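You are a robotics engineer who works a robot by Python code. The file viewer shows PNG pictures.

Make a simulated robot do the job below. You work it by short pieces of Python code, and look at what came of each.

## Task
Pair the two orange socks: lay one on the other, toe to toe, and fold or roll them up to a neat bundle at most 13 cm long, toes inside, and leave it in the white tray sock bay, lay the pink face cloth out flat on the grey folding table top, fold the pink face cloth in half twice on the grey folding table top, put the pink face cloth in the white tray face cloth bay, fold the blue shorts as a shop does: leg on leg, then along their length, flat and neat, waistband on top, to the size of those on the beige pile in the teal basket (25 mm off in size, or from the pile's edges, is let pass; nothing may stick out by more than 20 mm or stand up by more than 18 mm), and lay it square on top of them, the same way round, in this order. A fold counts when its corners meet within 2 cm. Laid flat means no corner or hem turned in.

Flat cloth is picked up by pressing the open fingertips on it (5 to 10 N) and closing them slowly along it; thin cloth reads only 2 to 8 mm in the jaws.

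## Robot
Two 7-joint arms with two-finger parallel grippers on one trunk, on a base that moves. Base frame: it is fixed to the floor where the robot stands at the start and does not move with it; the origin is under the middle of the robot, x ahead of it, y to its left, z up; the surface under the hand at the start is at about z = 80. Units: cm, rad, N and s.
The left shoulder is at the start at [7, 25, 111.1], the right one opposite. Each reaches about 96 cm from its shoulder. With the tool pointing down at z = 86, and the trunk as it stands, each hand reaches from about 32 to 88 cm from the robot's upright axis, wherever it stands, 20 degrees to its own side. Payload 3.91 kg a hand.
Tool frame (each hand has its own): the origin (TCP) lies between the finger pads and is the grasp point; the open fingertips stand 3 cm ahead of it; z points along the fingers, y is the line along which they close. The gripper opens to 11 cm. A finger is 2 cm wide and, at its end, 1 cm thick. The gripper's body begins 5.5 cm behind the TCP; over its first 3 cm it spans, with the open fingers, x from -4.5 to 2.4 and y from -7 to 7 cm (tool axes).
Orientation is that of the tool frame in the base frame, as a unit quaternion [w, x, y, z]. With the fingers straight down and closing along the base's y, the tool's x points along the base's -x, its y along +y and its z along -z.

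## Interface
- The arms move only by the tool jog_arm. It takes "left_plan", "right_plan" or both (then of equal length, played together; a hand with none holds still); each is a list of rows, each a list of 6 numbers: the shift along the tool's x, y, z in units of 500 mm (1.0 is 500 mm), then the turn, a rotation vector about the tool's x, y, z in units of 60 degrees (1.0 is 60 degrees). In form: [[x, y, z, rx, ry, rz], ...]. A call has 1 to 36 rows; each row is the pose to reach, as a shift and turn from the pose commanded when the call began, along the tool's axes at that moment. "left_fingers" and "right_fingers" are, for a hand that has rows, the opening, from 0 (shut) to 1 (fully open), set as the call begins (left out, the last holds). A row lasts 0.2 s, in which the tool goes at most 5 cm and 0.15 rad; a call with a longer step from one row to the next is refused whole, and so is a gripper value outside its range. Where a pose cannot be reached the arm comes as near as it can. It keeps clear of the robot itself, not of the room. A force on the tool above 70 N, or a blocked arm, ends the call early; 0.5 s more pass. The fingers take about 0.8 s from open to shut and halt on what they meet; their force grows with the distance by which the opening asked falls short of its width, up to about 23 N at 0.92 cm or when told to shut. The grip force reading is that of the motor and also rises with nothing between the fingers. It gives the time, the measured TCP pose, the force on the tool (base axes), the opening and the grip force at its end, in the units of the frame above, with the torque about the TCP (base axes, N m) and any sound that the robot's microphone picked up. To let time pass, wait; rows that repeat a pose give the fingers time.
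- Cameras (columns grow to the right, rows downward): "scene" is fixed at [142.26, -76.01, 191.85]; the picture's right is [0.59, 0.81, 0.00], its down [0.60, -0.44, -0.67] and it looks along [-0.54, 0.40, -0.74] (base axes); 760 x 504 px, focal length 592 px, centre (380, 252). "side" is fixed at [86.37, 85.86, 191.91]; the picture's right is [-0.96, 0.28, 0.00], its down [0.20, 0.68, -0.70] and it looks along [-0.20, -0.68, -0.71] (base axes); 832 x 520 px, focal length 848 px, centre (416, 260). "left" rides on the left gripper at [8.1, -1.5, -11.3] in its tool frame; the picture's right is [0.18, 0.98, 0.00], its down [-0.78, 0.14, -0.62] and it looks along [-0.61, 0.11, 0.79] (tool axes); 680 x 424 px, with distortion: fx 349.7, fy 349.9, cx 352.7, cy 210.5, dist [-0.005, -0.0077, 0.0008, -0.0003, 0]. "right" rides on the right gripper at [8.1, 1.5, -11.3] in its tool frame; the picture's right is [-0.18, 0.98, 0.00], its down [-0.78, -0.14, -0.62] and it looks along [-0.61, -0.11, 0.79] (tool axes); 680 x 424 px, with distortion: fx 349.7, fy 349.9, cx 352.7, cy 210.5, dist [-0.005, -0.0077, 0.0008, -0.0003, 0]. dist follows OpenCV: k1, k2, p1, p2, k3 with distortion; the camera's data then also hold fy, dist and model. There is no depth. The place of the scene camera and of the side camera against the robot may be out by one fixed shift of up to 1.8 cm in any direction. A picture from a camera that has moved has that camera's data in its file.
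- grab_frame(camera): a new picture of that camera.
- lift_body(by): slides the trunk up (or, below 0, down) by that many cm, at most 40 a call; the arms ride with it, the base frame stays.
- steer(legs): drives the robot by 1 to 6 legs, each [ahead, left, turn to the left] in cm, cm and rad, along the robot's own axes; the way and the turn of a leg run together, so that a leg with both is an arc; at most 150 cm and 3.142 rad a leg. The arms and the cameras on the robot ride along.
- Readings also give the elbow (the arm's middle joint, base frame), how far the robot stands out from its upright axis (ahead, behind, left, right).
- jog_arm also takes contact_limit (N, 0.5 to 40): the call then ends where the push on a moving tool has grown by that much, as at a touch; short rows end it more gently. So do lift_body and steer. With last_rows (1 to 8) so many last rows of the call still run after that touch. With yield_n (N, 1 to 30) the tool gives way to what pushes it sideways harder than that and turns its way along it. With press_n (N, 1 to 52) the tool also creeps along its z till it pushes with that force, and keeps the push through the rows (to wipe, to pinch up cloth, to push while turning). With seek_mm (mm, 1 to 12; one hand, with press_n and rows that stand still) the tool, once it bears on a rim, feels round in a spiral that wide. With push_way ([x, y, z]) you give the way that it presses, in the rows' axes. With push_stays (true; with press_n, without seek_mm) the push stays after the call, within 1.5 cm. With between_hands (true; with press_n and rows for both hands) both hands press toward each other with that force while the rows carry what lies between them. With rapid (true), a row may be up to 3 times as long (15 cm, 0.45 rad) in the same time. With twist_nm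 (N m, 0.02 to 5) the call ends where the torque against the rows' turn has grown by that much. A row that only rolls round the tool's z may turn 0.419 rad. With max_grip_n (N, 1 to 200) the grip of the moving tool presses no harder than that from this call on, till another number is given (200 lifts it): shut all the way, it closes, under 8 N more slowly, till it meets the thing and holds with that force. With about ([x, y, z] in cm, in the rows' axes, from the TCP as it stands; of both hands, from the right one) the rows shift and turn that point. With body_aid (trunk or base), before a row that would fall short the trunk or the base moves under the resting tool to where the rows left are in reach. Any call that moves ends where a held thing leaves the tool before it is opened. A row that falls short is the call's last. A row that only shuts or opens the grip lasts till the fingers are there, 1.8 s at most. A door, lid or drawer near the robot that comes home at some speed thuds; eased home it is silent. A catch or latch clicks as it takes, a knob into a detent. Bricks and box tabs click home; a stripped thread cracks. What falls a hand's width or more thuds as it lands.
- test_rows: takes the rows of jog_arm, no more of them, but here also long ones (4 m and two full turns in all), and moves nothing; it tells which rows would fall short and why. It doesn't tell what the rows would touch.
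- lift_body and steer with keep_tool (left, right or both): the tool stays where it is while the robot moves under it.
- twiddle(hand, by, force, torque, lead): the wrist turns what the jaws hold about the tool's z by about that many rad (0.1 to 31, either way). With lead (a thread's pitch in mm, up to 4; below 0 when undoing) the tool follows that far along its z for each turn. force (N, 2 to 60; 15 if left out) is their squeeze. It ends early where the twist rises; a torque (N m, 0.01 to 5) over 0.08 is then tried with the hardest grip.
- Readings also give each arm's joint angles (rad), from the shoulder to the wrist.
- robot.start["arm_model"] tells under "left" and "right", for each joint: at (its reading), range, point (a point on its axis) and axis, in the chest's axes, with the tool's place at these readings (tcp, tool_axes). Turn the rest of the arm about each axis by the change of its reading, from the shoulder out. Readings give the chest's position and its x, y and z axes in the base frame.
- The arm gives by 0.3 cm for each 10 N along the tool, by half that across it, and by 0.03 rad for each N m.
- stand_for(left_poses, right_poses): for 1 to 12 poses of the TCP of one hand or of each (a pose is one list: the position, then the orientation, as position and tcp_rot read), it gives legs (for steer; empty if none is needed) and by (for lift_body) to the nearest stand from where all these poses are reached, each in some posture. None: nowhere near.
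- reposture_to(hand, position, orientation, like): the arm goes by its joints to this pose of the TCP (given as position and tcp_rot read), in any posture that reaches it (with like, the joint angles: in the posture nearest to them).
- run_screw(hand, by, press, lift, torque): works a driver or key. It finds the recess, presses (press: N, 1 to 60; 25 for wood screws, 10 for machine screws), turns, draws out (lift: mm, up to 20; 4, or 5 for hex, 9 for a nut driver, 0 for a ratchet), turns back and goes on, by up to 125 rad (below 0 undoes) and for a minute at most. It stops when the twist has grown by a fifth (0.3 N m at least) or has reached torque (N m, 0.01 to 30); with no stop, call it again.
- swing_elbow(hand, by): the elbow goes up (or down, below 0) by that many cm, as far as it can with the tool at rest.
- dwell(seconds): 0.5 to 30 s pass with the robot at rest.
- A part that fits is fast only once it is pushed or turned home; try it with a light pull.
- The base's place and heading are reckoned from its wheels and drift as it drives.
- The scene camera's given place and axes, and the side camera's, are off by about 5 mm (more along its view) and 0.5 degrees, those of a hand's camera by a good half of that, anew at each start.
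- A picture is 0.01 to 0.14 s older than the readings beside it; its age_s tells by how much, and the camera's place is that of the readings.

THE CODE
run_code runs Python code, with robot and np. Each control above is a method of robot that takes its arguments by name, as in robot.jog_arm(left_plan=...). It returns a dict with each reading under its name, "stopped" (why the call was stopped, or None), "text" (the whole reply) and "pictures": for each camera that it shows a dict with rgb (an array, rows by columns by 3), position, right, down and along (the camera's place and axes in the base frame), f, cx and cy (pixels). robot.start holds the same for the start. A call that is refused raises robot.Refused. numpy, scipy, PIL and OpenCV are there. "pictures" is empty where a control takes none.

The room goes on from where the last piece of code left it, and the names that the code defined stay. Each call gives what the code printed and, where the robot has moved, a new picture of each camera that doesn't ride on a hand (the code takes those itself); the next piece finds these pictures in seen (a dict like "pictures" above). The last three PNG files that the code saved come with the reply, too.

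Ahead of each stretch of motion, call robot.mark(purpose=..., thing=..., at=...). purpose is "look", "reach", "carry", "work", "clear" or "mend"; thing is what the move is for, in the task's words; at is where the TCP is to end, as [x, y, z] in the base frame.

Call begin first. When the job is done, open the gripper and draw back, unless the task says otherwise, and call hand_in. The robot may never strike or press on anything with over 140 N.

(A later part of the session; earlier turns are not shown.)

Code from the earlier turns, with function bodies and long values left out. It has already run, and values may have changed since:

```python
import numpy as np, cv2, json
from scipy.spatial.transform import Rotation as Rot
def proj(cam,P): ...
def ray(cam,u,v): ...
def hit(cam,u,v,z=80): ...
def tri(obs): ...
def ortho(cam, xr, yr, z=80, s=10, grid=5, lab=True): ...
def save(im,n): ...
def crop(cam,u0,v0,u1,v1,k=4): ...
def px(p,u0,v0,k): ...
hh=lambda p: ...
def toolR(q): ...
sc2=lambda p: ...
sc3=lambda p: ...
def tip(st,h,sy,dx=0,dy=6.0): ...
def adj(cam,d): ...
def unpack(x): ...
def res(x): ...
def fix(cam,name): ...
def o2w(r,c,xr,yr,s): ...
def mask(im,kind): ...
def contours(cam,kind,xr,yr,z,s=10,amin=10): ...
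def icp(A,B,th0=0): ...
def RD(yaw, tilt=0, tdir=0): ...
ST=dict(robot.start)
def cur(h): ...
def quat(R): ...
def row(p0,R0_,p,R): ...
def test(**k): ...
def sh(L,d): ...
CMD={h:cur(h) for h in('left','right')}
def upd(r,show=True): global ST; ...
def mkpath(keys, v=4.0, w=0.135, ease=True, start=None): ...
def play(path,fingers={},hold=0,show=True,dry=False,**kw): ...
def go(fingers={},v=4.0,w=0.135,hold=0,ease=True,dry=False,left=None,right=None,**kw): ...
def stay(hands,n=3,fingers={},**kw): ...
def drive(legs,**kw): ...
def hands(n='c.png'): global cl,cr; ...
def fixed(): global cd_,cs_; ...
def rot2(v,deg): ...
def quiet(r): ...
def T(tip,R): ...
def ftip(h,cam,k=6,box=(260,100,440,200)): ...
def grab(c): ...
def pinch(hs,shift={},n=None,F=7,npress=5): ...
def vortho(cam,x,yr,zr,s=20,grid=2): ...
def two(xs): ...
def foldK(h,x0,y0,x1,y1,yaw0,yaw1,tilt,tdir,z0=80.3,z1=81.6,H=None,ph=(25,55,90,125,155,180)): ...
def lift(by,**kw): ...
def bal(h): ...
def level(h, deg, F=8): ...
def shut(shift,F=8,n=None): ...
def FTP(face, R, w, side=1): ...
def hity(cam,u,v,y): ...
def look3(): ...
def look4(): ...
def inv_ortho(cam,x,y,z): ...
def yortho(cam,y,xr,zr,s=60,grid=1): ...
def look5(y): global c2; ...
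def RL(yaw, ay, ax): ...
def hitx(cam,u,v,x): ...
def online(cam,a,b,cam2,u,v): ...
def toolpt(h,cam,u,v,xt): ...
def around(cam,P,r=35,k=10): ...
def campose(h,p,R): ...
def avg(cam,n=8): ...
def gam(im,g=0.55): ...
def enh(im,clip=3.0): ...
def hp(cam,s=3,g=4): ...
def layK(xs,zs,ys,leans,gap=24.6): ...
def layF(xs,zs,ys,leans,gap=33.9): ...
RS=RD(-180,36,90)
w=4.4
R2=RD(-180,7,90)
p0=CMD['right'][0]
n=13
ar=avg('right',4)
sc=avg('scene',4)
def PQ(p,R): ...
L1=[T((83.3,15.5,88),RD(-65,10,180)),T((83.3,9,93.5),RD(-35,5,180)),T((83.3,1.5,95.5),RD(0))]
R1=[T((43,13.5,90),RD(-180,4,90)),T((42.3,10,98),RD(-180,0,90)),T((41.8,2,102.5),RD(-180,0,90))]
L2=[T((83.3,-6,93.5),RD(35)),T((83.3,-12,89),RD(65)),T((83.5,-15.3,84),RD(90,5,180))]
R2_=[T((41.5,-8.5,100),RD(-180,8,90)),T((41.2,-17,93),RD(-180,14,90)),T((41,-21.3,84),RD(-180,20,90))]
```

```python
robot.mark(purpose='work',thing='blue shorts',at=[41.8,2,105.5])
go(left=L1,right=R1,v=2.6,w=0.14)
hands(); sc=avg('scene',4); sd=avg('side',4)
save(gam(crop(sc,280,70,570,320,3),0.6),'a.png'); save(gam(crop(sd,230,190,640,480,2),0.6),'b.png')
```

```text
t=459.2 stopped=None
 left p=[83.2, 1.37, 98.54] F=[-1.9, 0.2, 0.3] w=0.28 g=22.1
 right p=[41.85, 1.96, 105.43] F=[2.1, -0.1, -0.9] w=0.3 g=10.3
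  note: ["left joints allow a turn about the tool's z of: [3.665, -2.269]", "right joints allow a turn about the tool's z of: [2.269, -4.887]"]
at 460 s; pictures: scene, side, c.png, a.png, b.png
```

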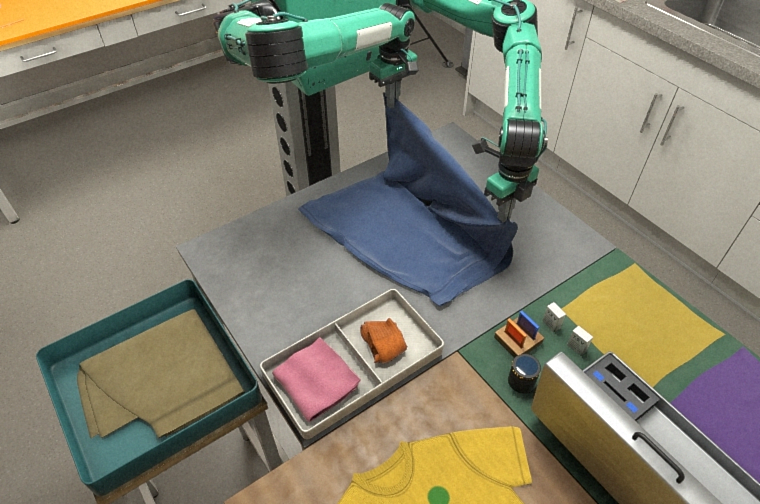

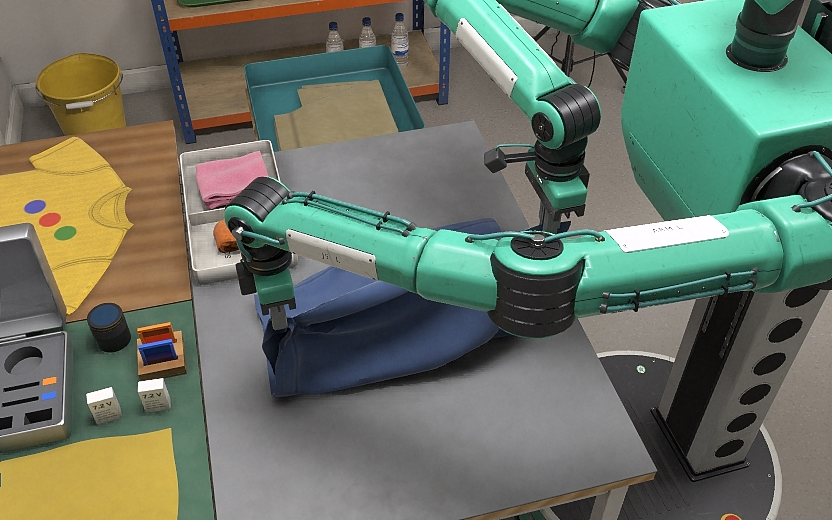

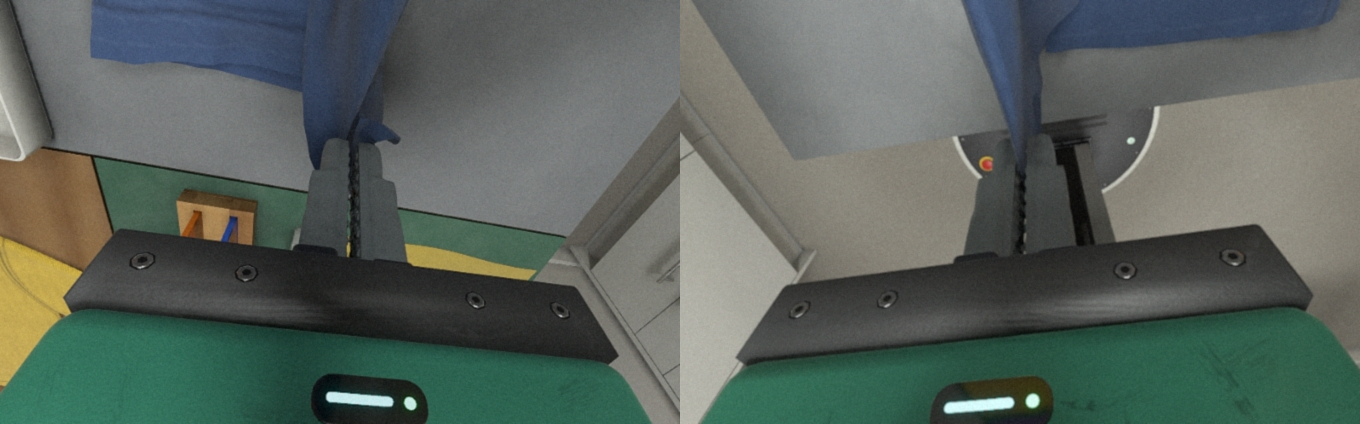

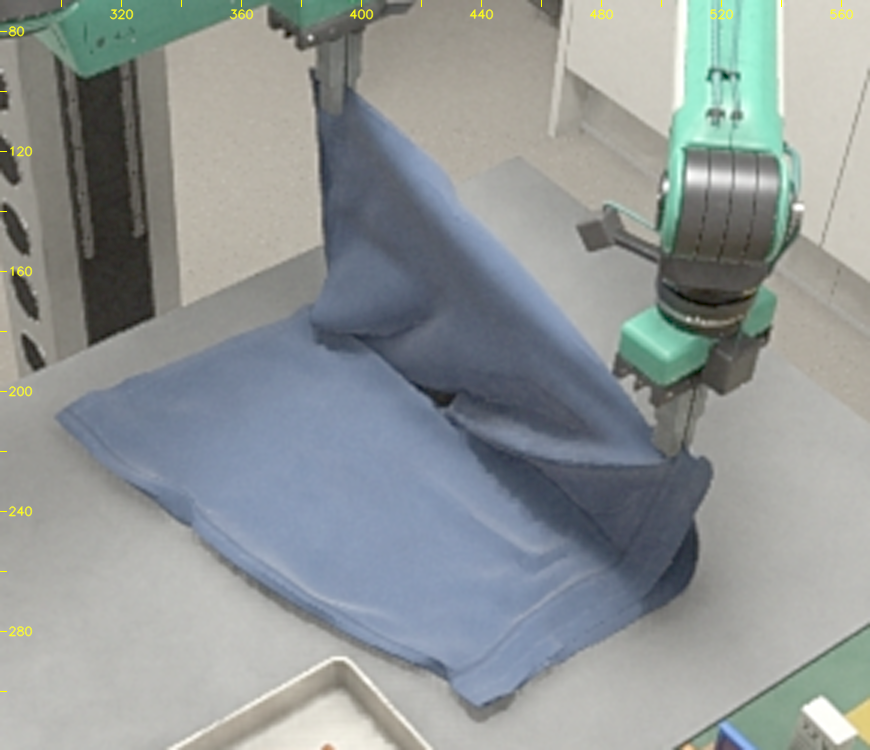

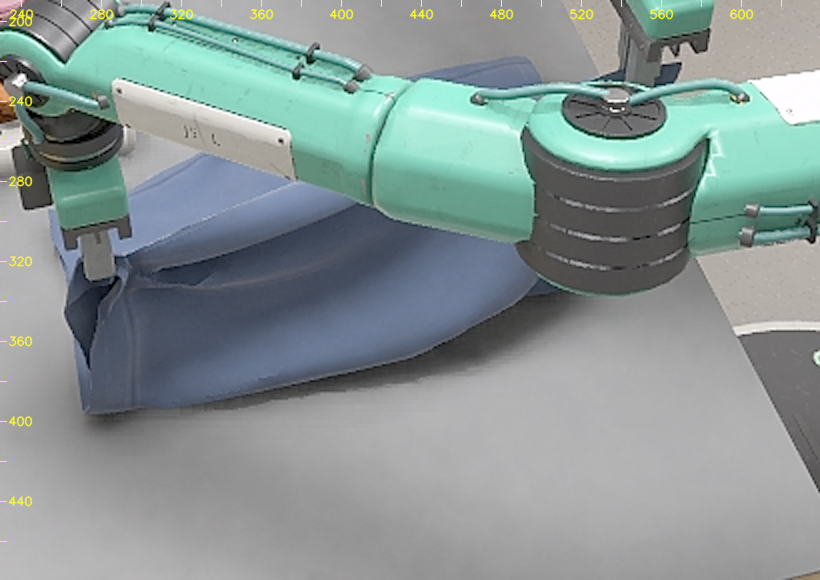

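```python
ar=avg('right',6); al=avg('left',6); sc=avg('scene',8); sd=avg('side',8)
save(crop(hp(sc,2,2),370,85,530,270,6),'a.png'); save(np.hstack([crop(hp(ar,4,2),260,0,460,170,3),crop(hp(al,4,2),260,0,460,170,3)]),'b.png'); save(crop(hp(sd,2,2),245,280,520,410,4),'d.png')
print(tri([(ar,362,52),(sc,384,178)]),hit(sc,425,203,80.5),hit(sd,275,395,82))
```

```text
(array([40.10778478,  0.76790532, 77.57413991]), [0.19, 0.19]) [57.17010773  1.45243732 80.5       ] [85.75624525  4.37902676 82.        ]
at 460 s; pictures: a.png, b.png, d.png
```

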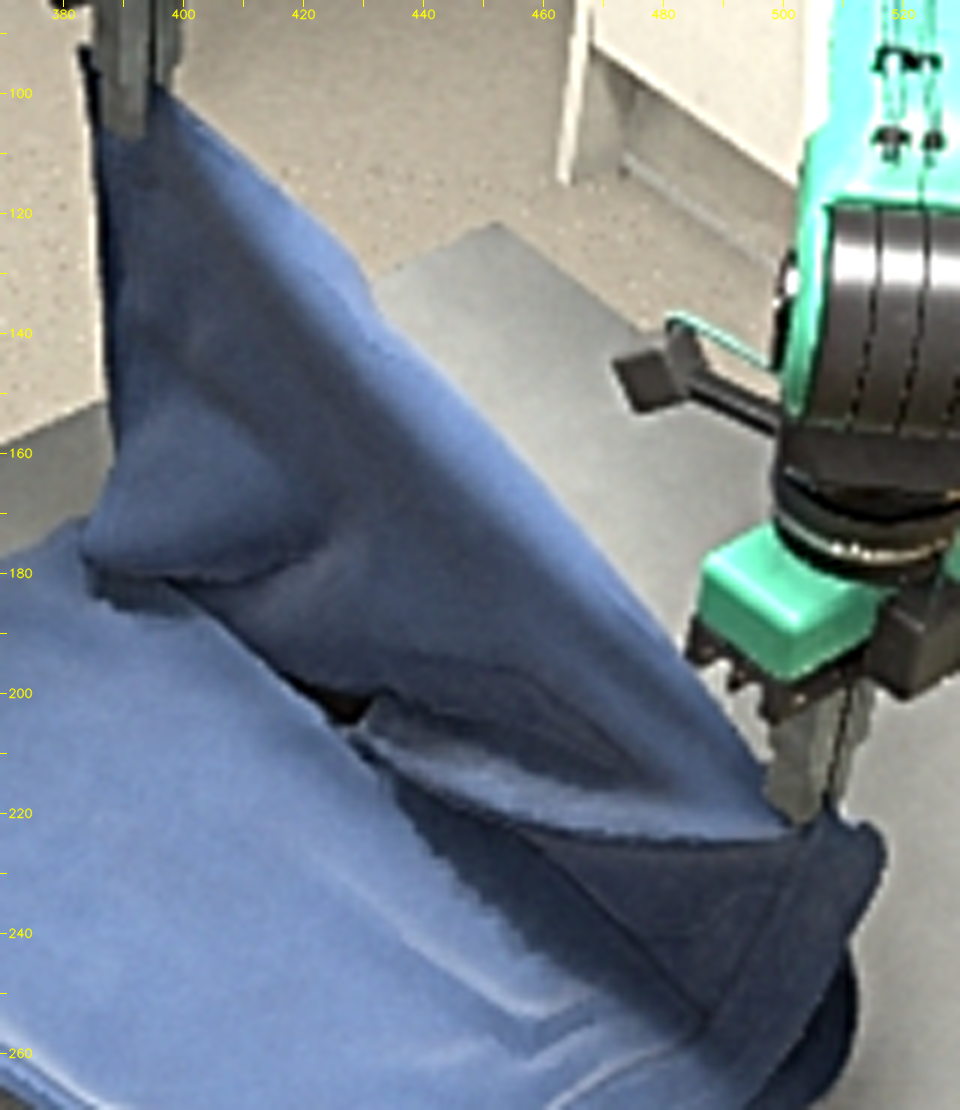

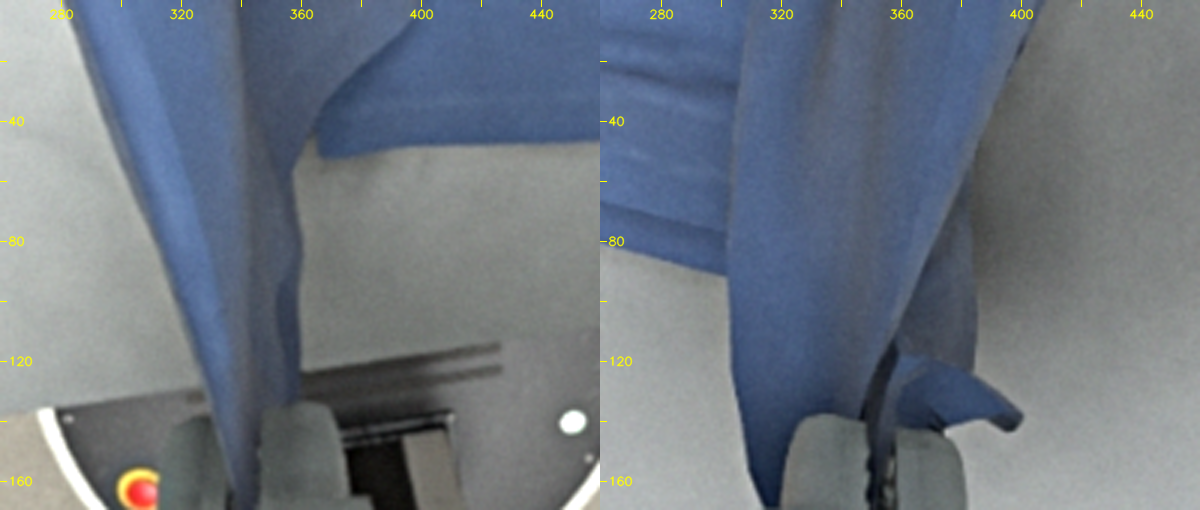

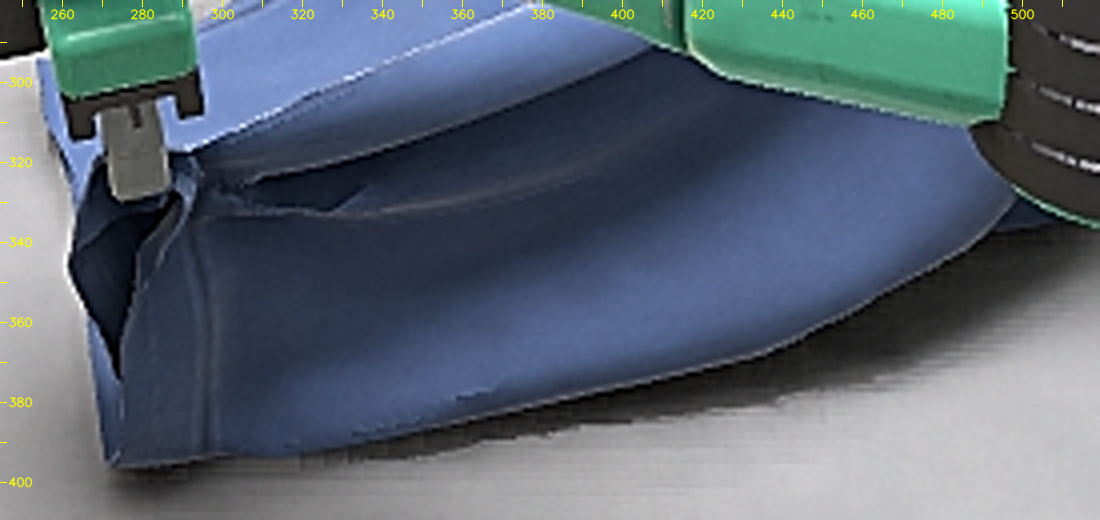

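```python
robot.mark(purpose='work',thing='blue shorts',at=[41,-22,86])
La=[T((83.1,-4.5,94.3),RD(28))]; Ra=[T((41.9,-6.5,101.3),RD(-180,6,90))]
r=go(left=La,right=Ra,dry=True)
if 'every row' in r['text']:
    go(left=La,right=Ra,v=2.6,w=0.14)
    drive([[-1.5,-10,-0.3]],keep_tool='both')
    L2=[T((83.1,-11,89.5),RD(62)),T((83.2,-14.6,85),RD(88,5,180))]
    R2_=[T((41.8,-16,94),RD(-180,14,90)),T((41.5,-21.0,85.5),RD(-180,20,90))]
    go(left=L2,right=R2_,dry=True)
    sc=avg('scene',4); save(crop(hp(sc,2,2),290,85,530,320,4),'a.png')
```

```text
6 rows: every row is in reach
t=461.5 stopped=None
 left p=[83.0, -4.69, 97.34] F=[-2.3, -0.3, 0.3] w=0.28 g=23.3
 right p=[41.91, -6.92, 104.25] F=[2.1, 0.2, -0.9] w=0.3 g=9.6
  note: ["left joints allow a turn about the tool's z of: [4.189, -1.745]", "right joints allow a turn about the tool's z of: [1.222, -4.712]"]
t=464.8 stopped=None
 left p=[83.04, -5.31, 97.35] F=[-1.9, -0.4, 0.1] w=0.28 g=22.7
 right p=[42.02, -7.04, 104.21] F=[1.4, -0.1, -0.7] w=0.3 g=9.6
[5.27, -8.22, -0.315] [6.05, -8.27, 118.42]
10 rows: every row is in reach
at 465 s; pictures: scene, side, a.png
```

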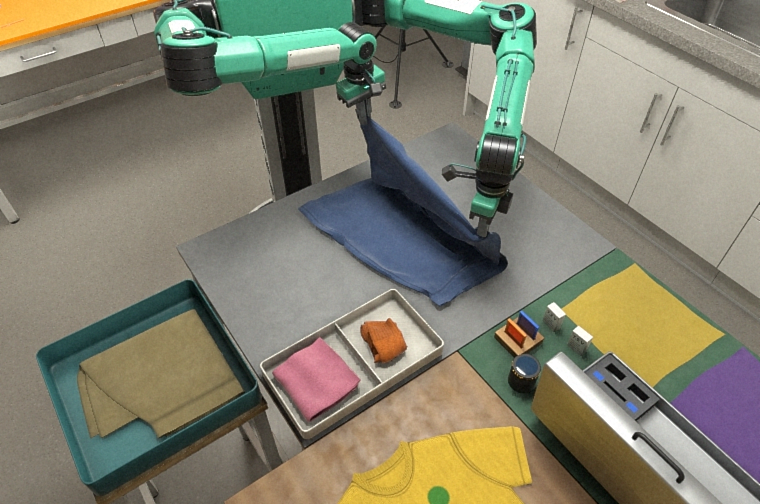

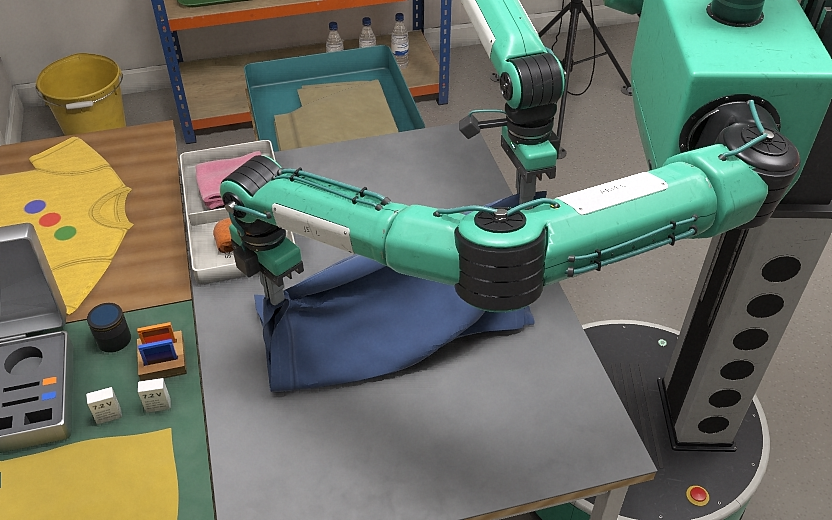

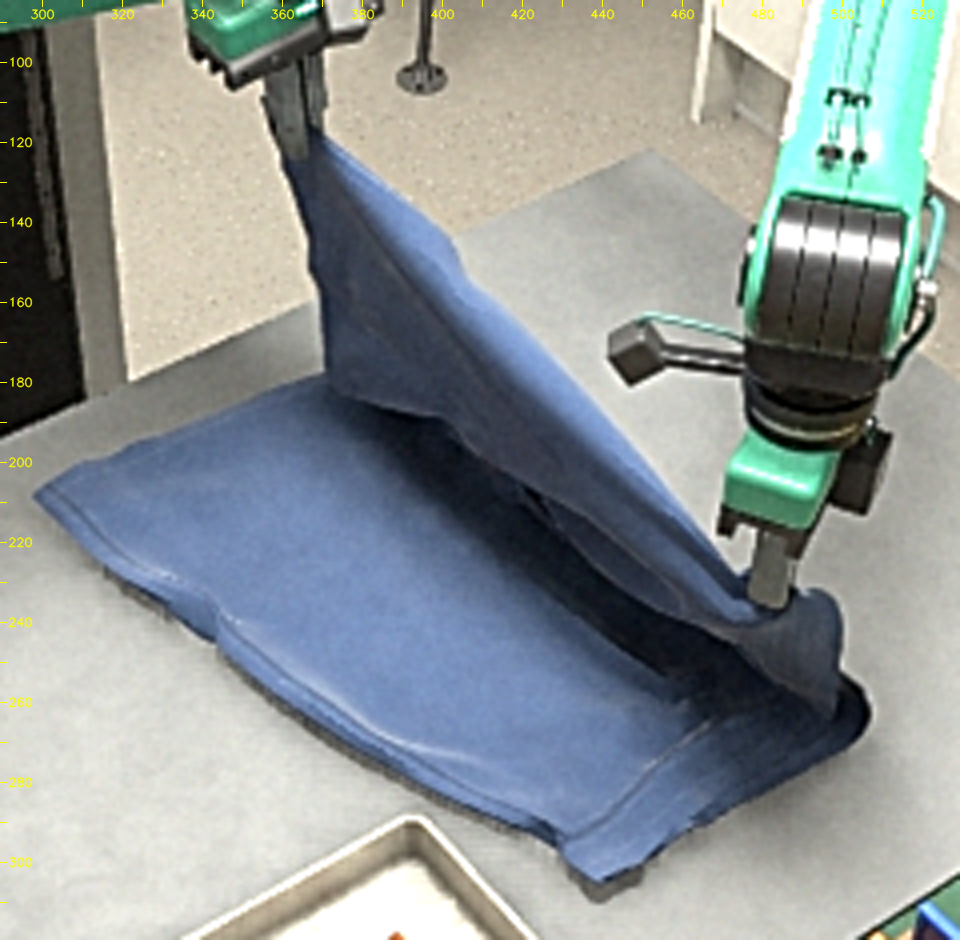

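```python
hands(); ar=avg('right',6); sd=avg('side',6)
save(crop(hp(ar,4,2),140,0,560,200,2),'a.png'); save(crop(hp(sd,2,2),380,270,560,390,6),'b.png')
print([np.round(hit(sc,371,181,z),1) for z in (80.6,82,84)],[np.round(hit(sc,399,189,z),1) for z in (80.6,83,86)], np.round(hit(sd,533,323,80.4),1), np.round(hit(sd,480,316,81),1),np.round(hit(sd,430,356,81),1))
```

```text
[array([41.6, -5. , 80.6]), array([42.9, -6. , 82. ]), array([44.7, -7.3, 84. ])] [array([48.8, -0.8, 80.6]), array([50.8, -2.5, 83. ]), array([53.4, -4.5, 86. ])] [41.   0.4 80.4] [49.4 -3.  81. ] [60.1  2.9 81. ]
at 465 s; pictures: c.png, a.png, b.png
```

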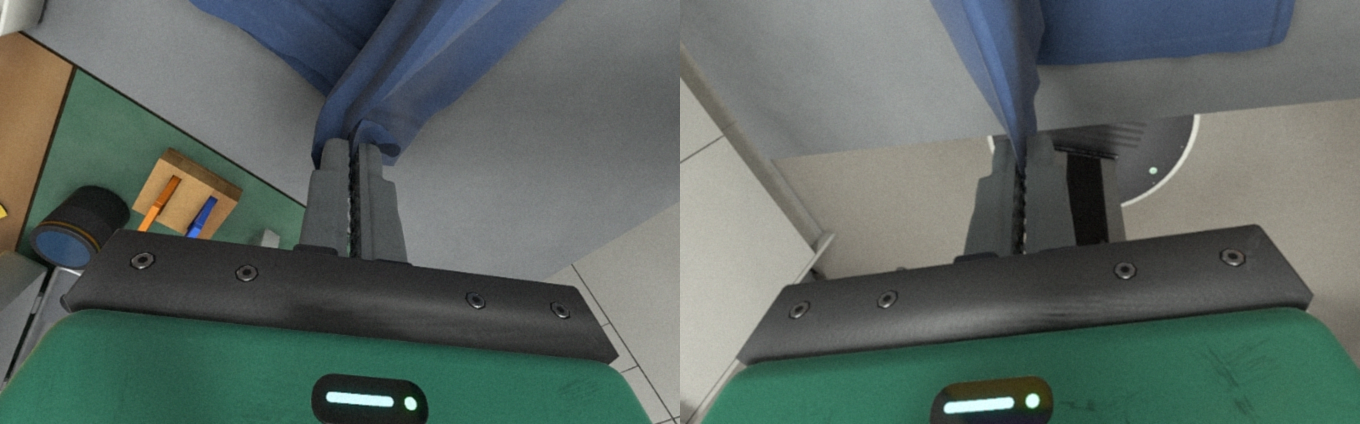

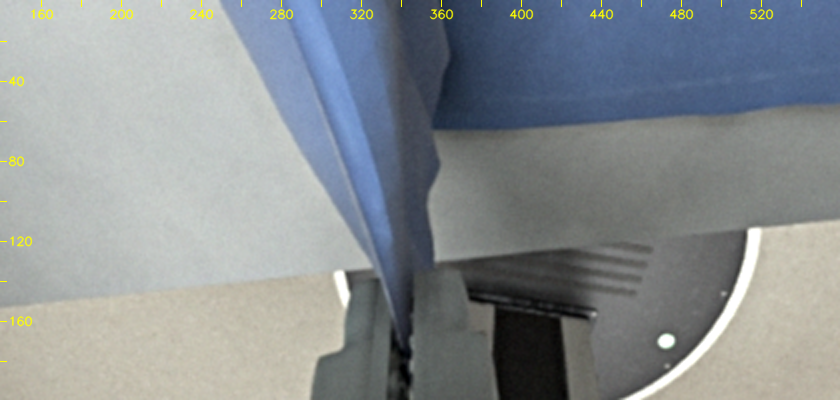

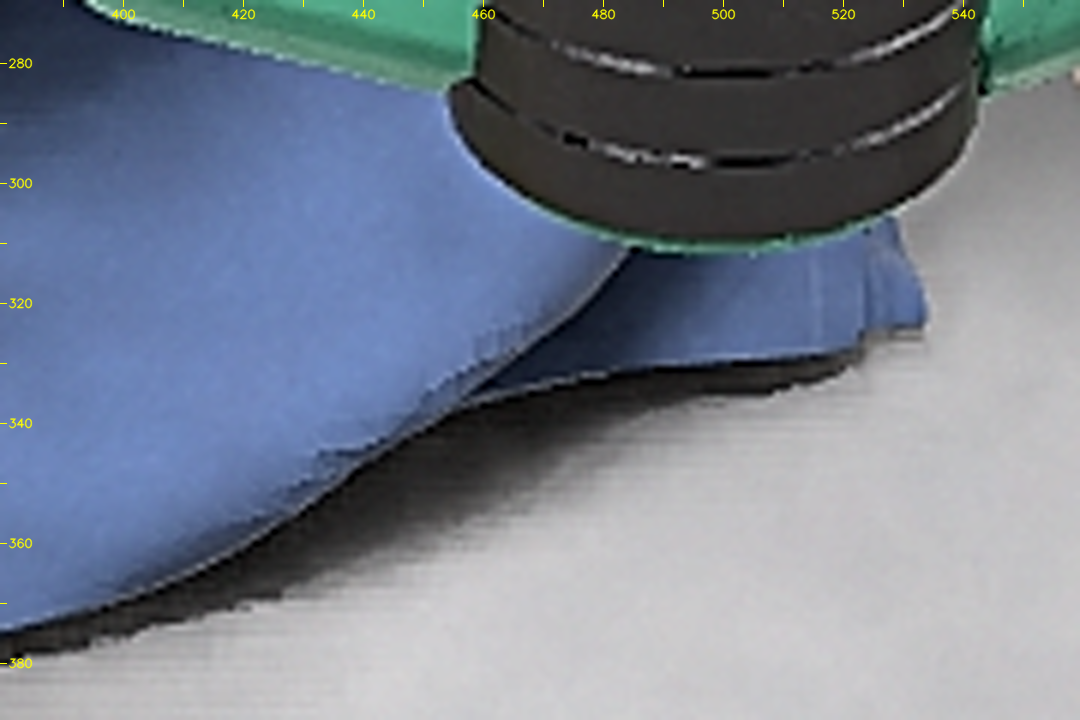

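```python
L2=[T((82.9,-11,89.5),RD(60)),T((82.9,-14.4,85),RD(88,5,180))]
R2_=[T((41.7,-16.5,94.5),RD(-180,14,90)),T((41.3,-22.2,85.5),RD(-180,25,90))]
r=go(left=L2,right=R2_,dry=True)
if 'every row' in r['text']:
    go(left=L2,right=R2_,v=2.2,w=0.13)
    hands(); sc=avg('scene',4); sd=avg('side',4)
    save(crop(hp(sc,2,2),280,130,520,320,4),'a.png'); save(crop(hp(sd,2,2),230,190,560,410,3),'b.png')
```

```text
10 rows: every row is in reach
t=468.4 stopped=None
 left p=[83.0, -14.57, 88.02] F=[-3.2, -0.6, 0.2] w=0.3 g=23.1
 right p=[41.29, -23.56, 88.22] F=[4.0, 1.0, 0.0] w=0.3 g=9.5
  note: ["left joints allow a turn about the tool's z of: [5.411, -0.698]", "right joints allow a turn about the tool's z of: [1.745, -4.189]"]
at 468 s; pictures: scene, side, c.png, a.png, b.png
```

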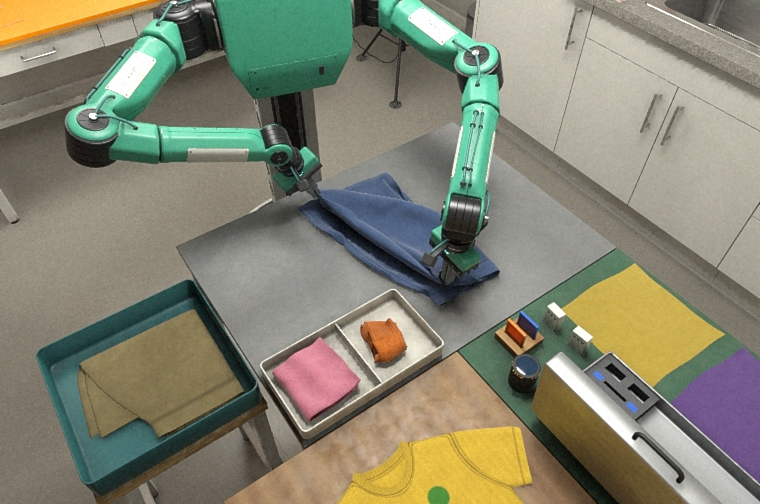

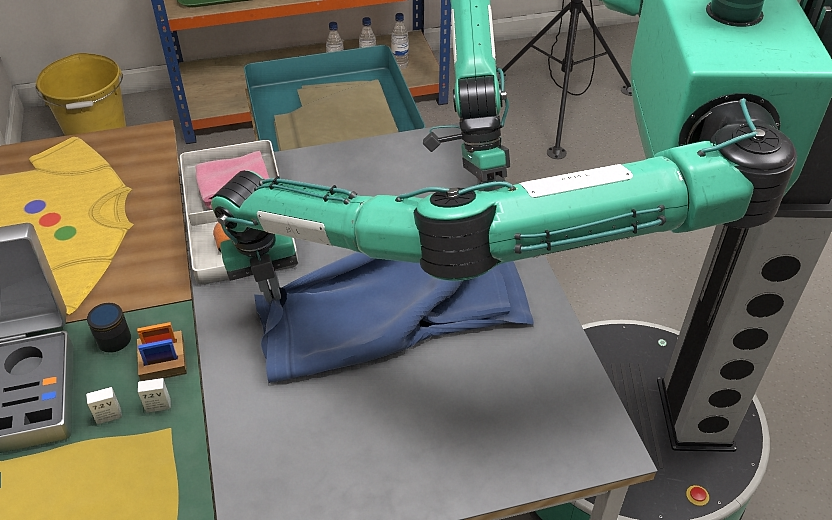

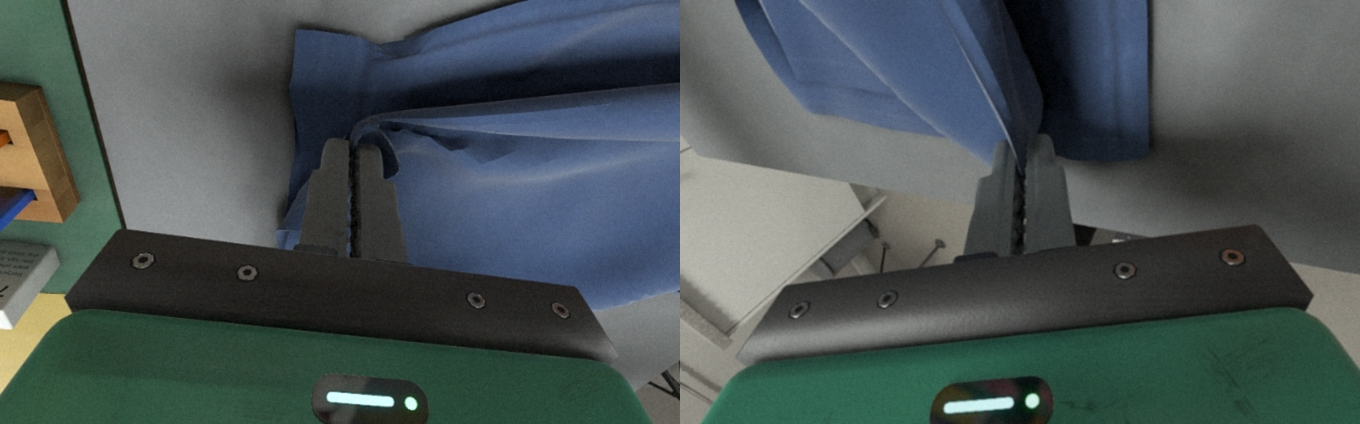

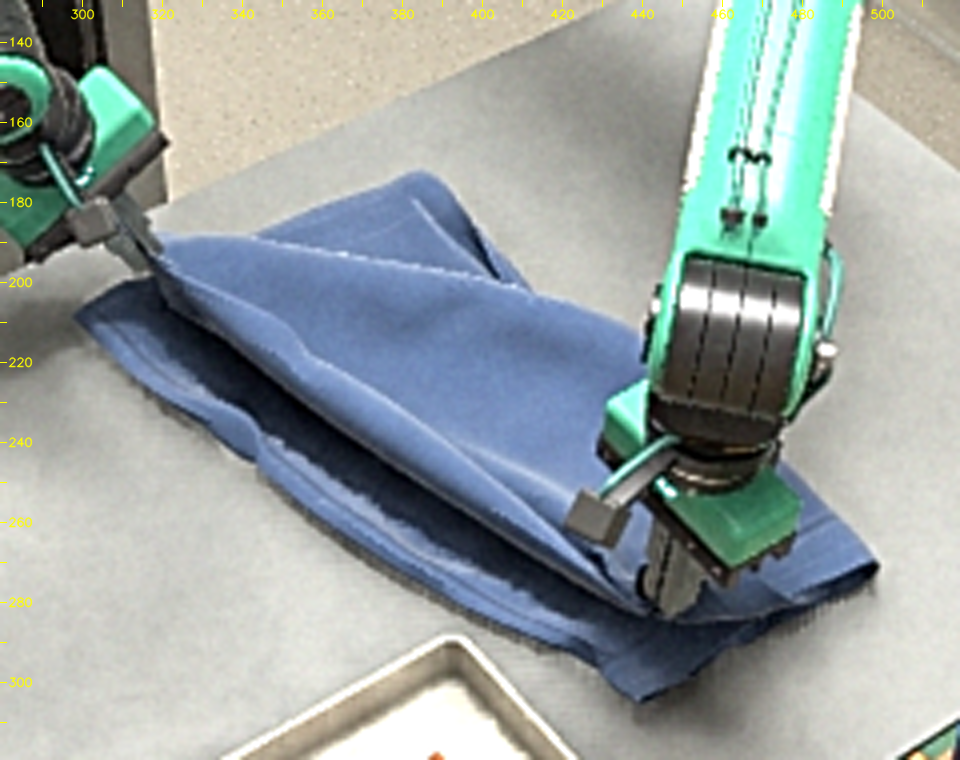

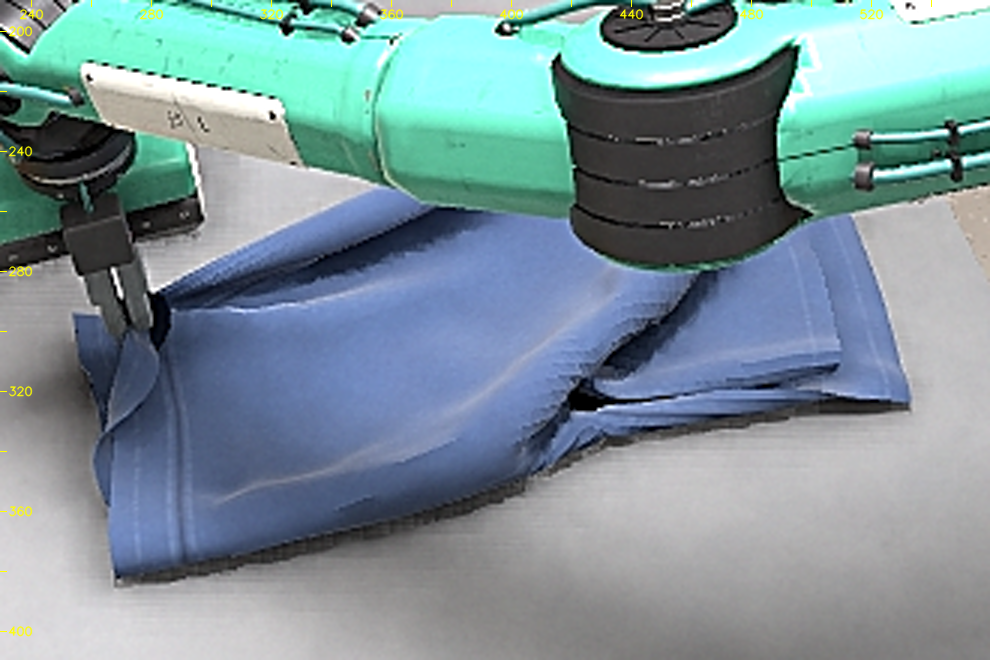

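```python
save(np.hstack([ortho(hp(sd,3,2),(33,90),(-32,10),81,15,5),ortho(hp(sc,3,2),(33,90),(-32,10),81,15,5)]),'b.png')
al=avg('left',6); ar=avg('right',6)
save(crop(hp(al,4,2),260,0,680,310,3),'a.png'); save(crop(hp(ar,4,2),40,0,500,240,2),'d.png')
print(tri([(sc,385,173),(sd,508,311)]),hit(sd,532,324,80.4),hit(sd,268,382,81),hit(sd,424,323,81))
```

```text
(array([44.43776549, -1.70026362, 83.04356555]), [0.77, 0.77]) [41.28829183  0.60891936 80.4       ] [86.40449287  0.82545523 81.        ] [59.05307982 -4.16897114 81.        ]
at 468 s; pictures: b.png, a.png, d.png
```

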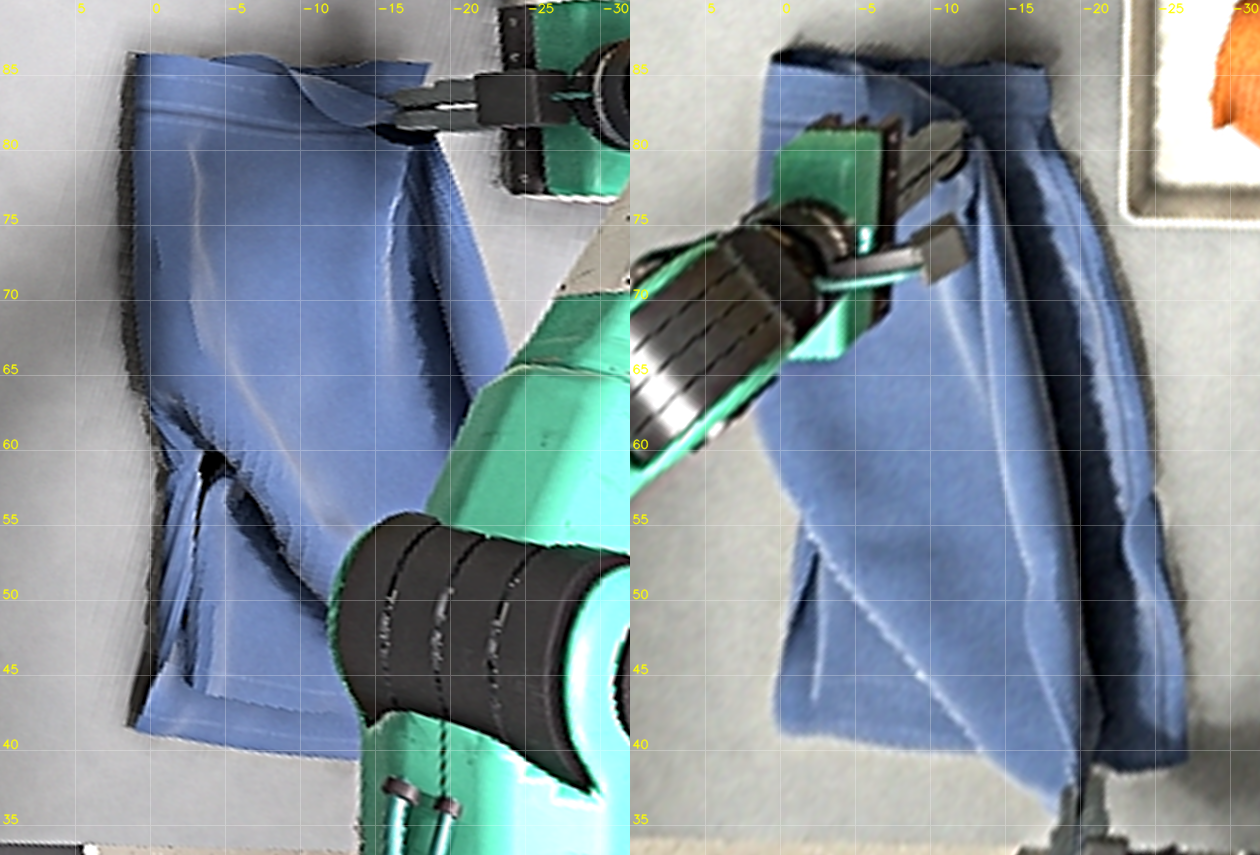

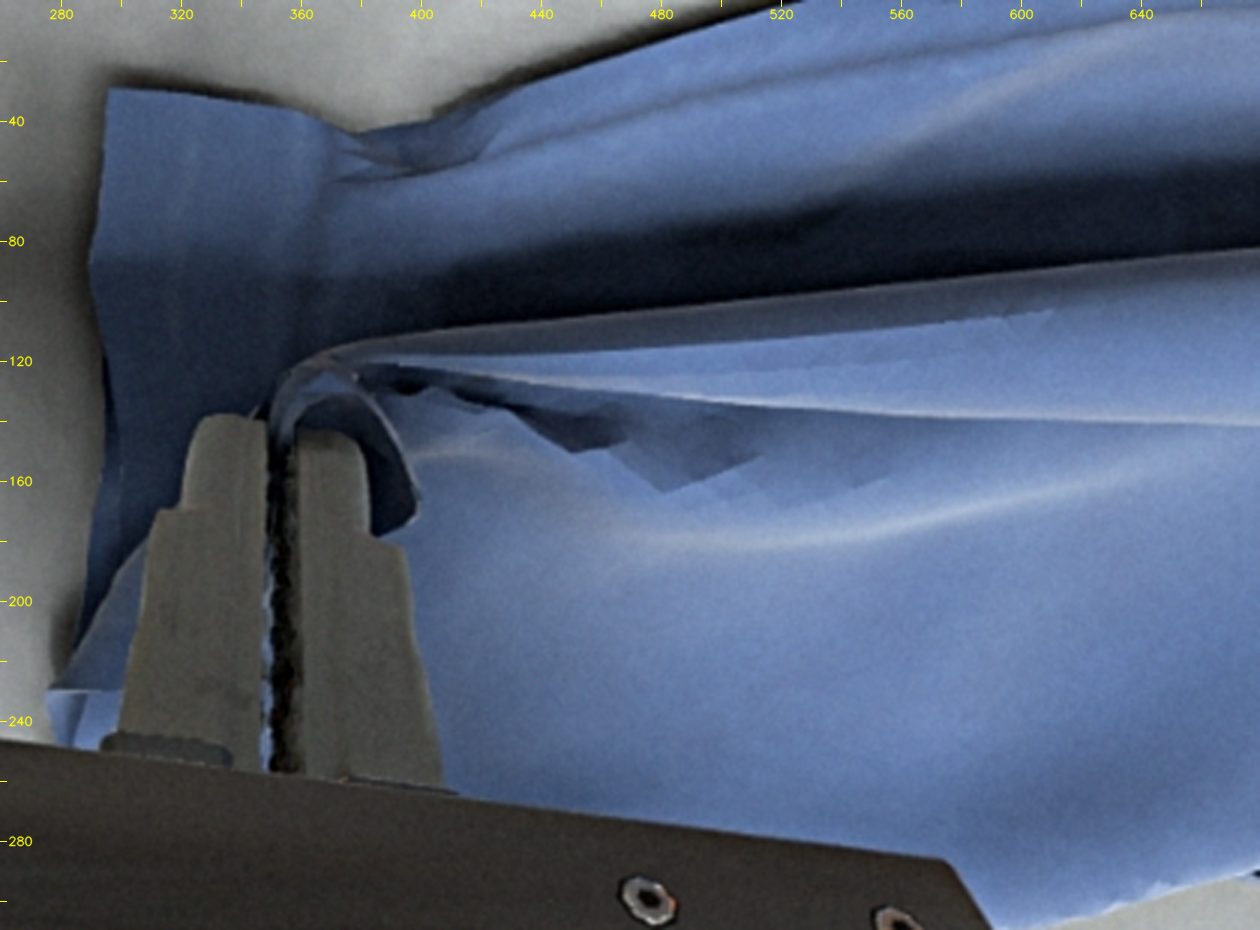

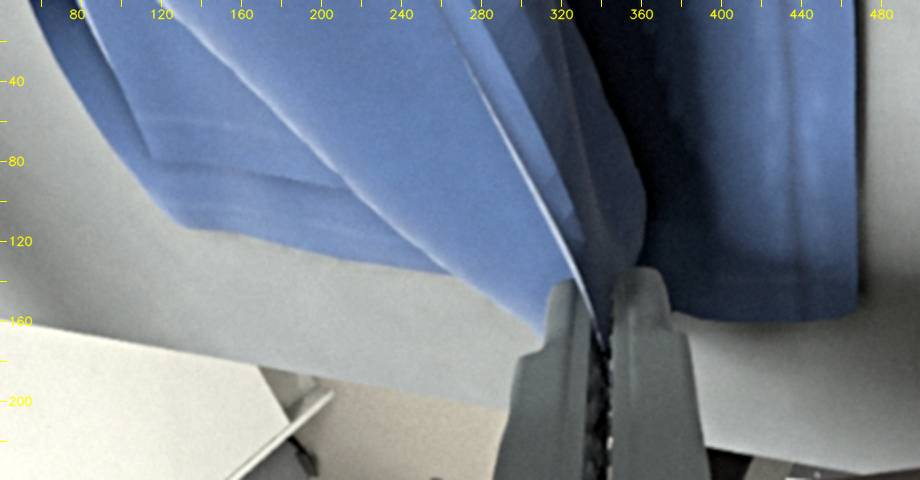

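```python
L2=[T((81.8,-14.9,83.2),RD(90,5,180))]
R2_=[T((41.6,-21.0,83.2),RD(-180,38,90))]
r=go(left=L2,right=R2_,dry=True)
if 'every row' in r['text']:
    go(left=L2,right=R2_,v=0.9,w=0.08,hold=1)
    hands(); sc=avg('scene',4); sd=avg('side',4)
    save(crop(hp(sc,2,2),280,130,520,320,4),'a.png'); save(np.hstack([ortho(hp(sd,3,2),(33,90),(-32,10),81,15,5),ortho(hp(sc,3,2),(33,90),(-32,10),81,15,5)]),'b.png')
```

```text
4 rows: every row is in reach
t=470.6 stopped=None
 left p=[82.11, -15.04, 86.24] F=[-0.3, -0.2, 0.7] w=0.3 g=23.1
 right p=[41.53, -22.87, 85.59] F=[1.3, 0.0, -0.1] w=0.3 g=9.8
  note: ["left joints allow a turn about the tool's z of: [5.411, -0.524]", "right joints allow a turn about the tool's z of: [1.92, -3.84]"]
at 471 s; pictures: scene, side, c.png, a.png, b.png
```

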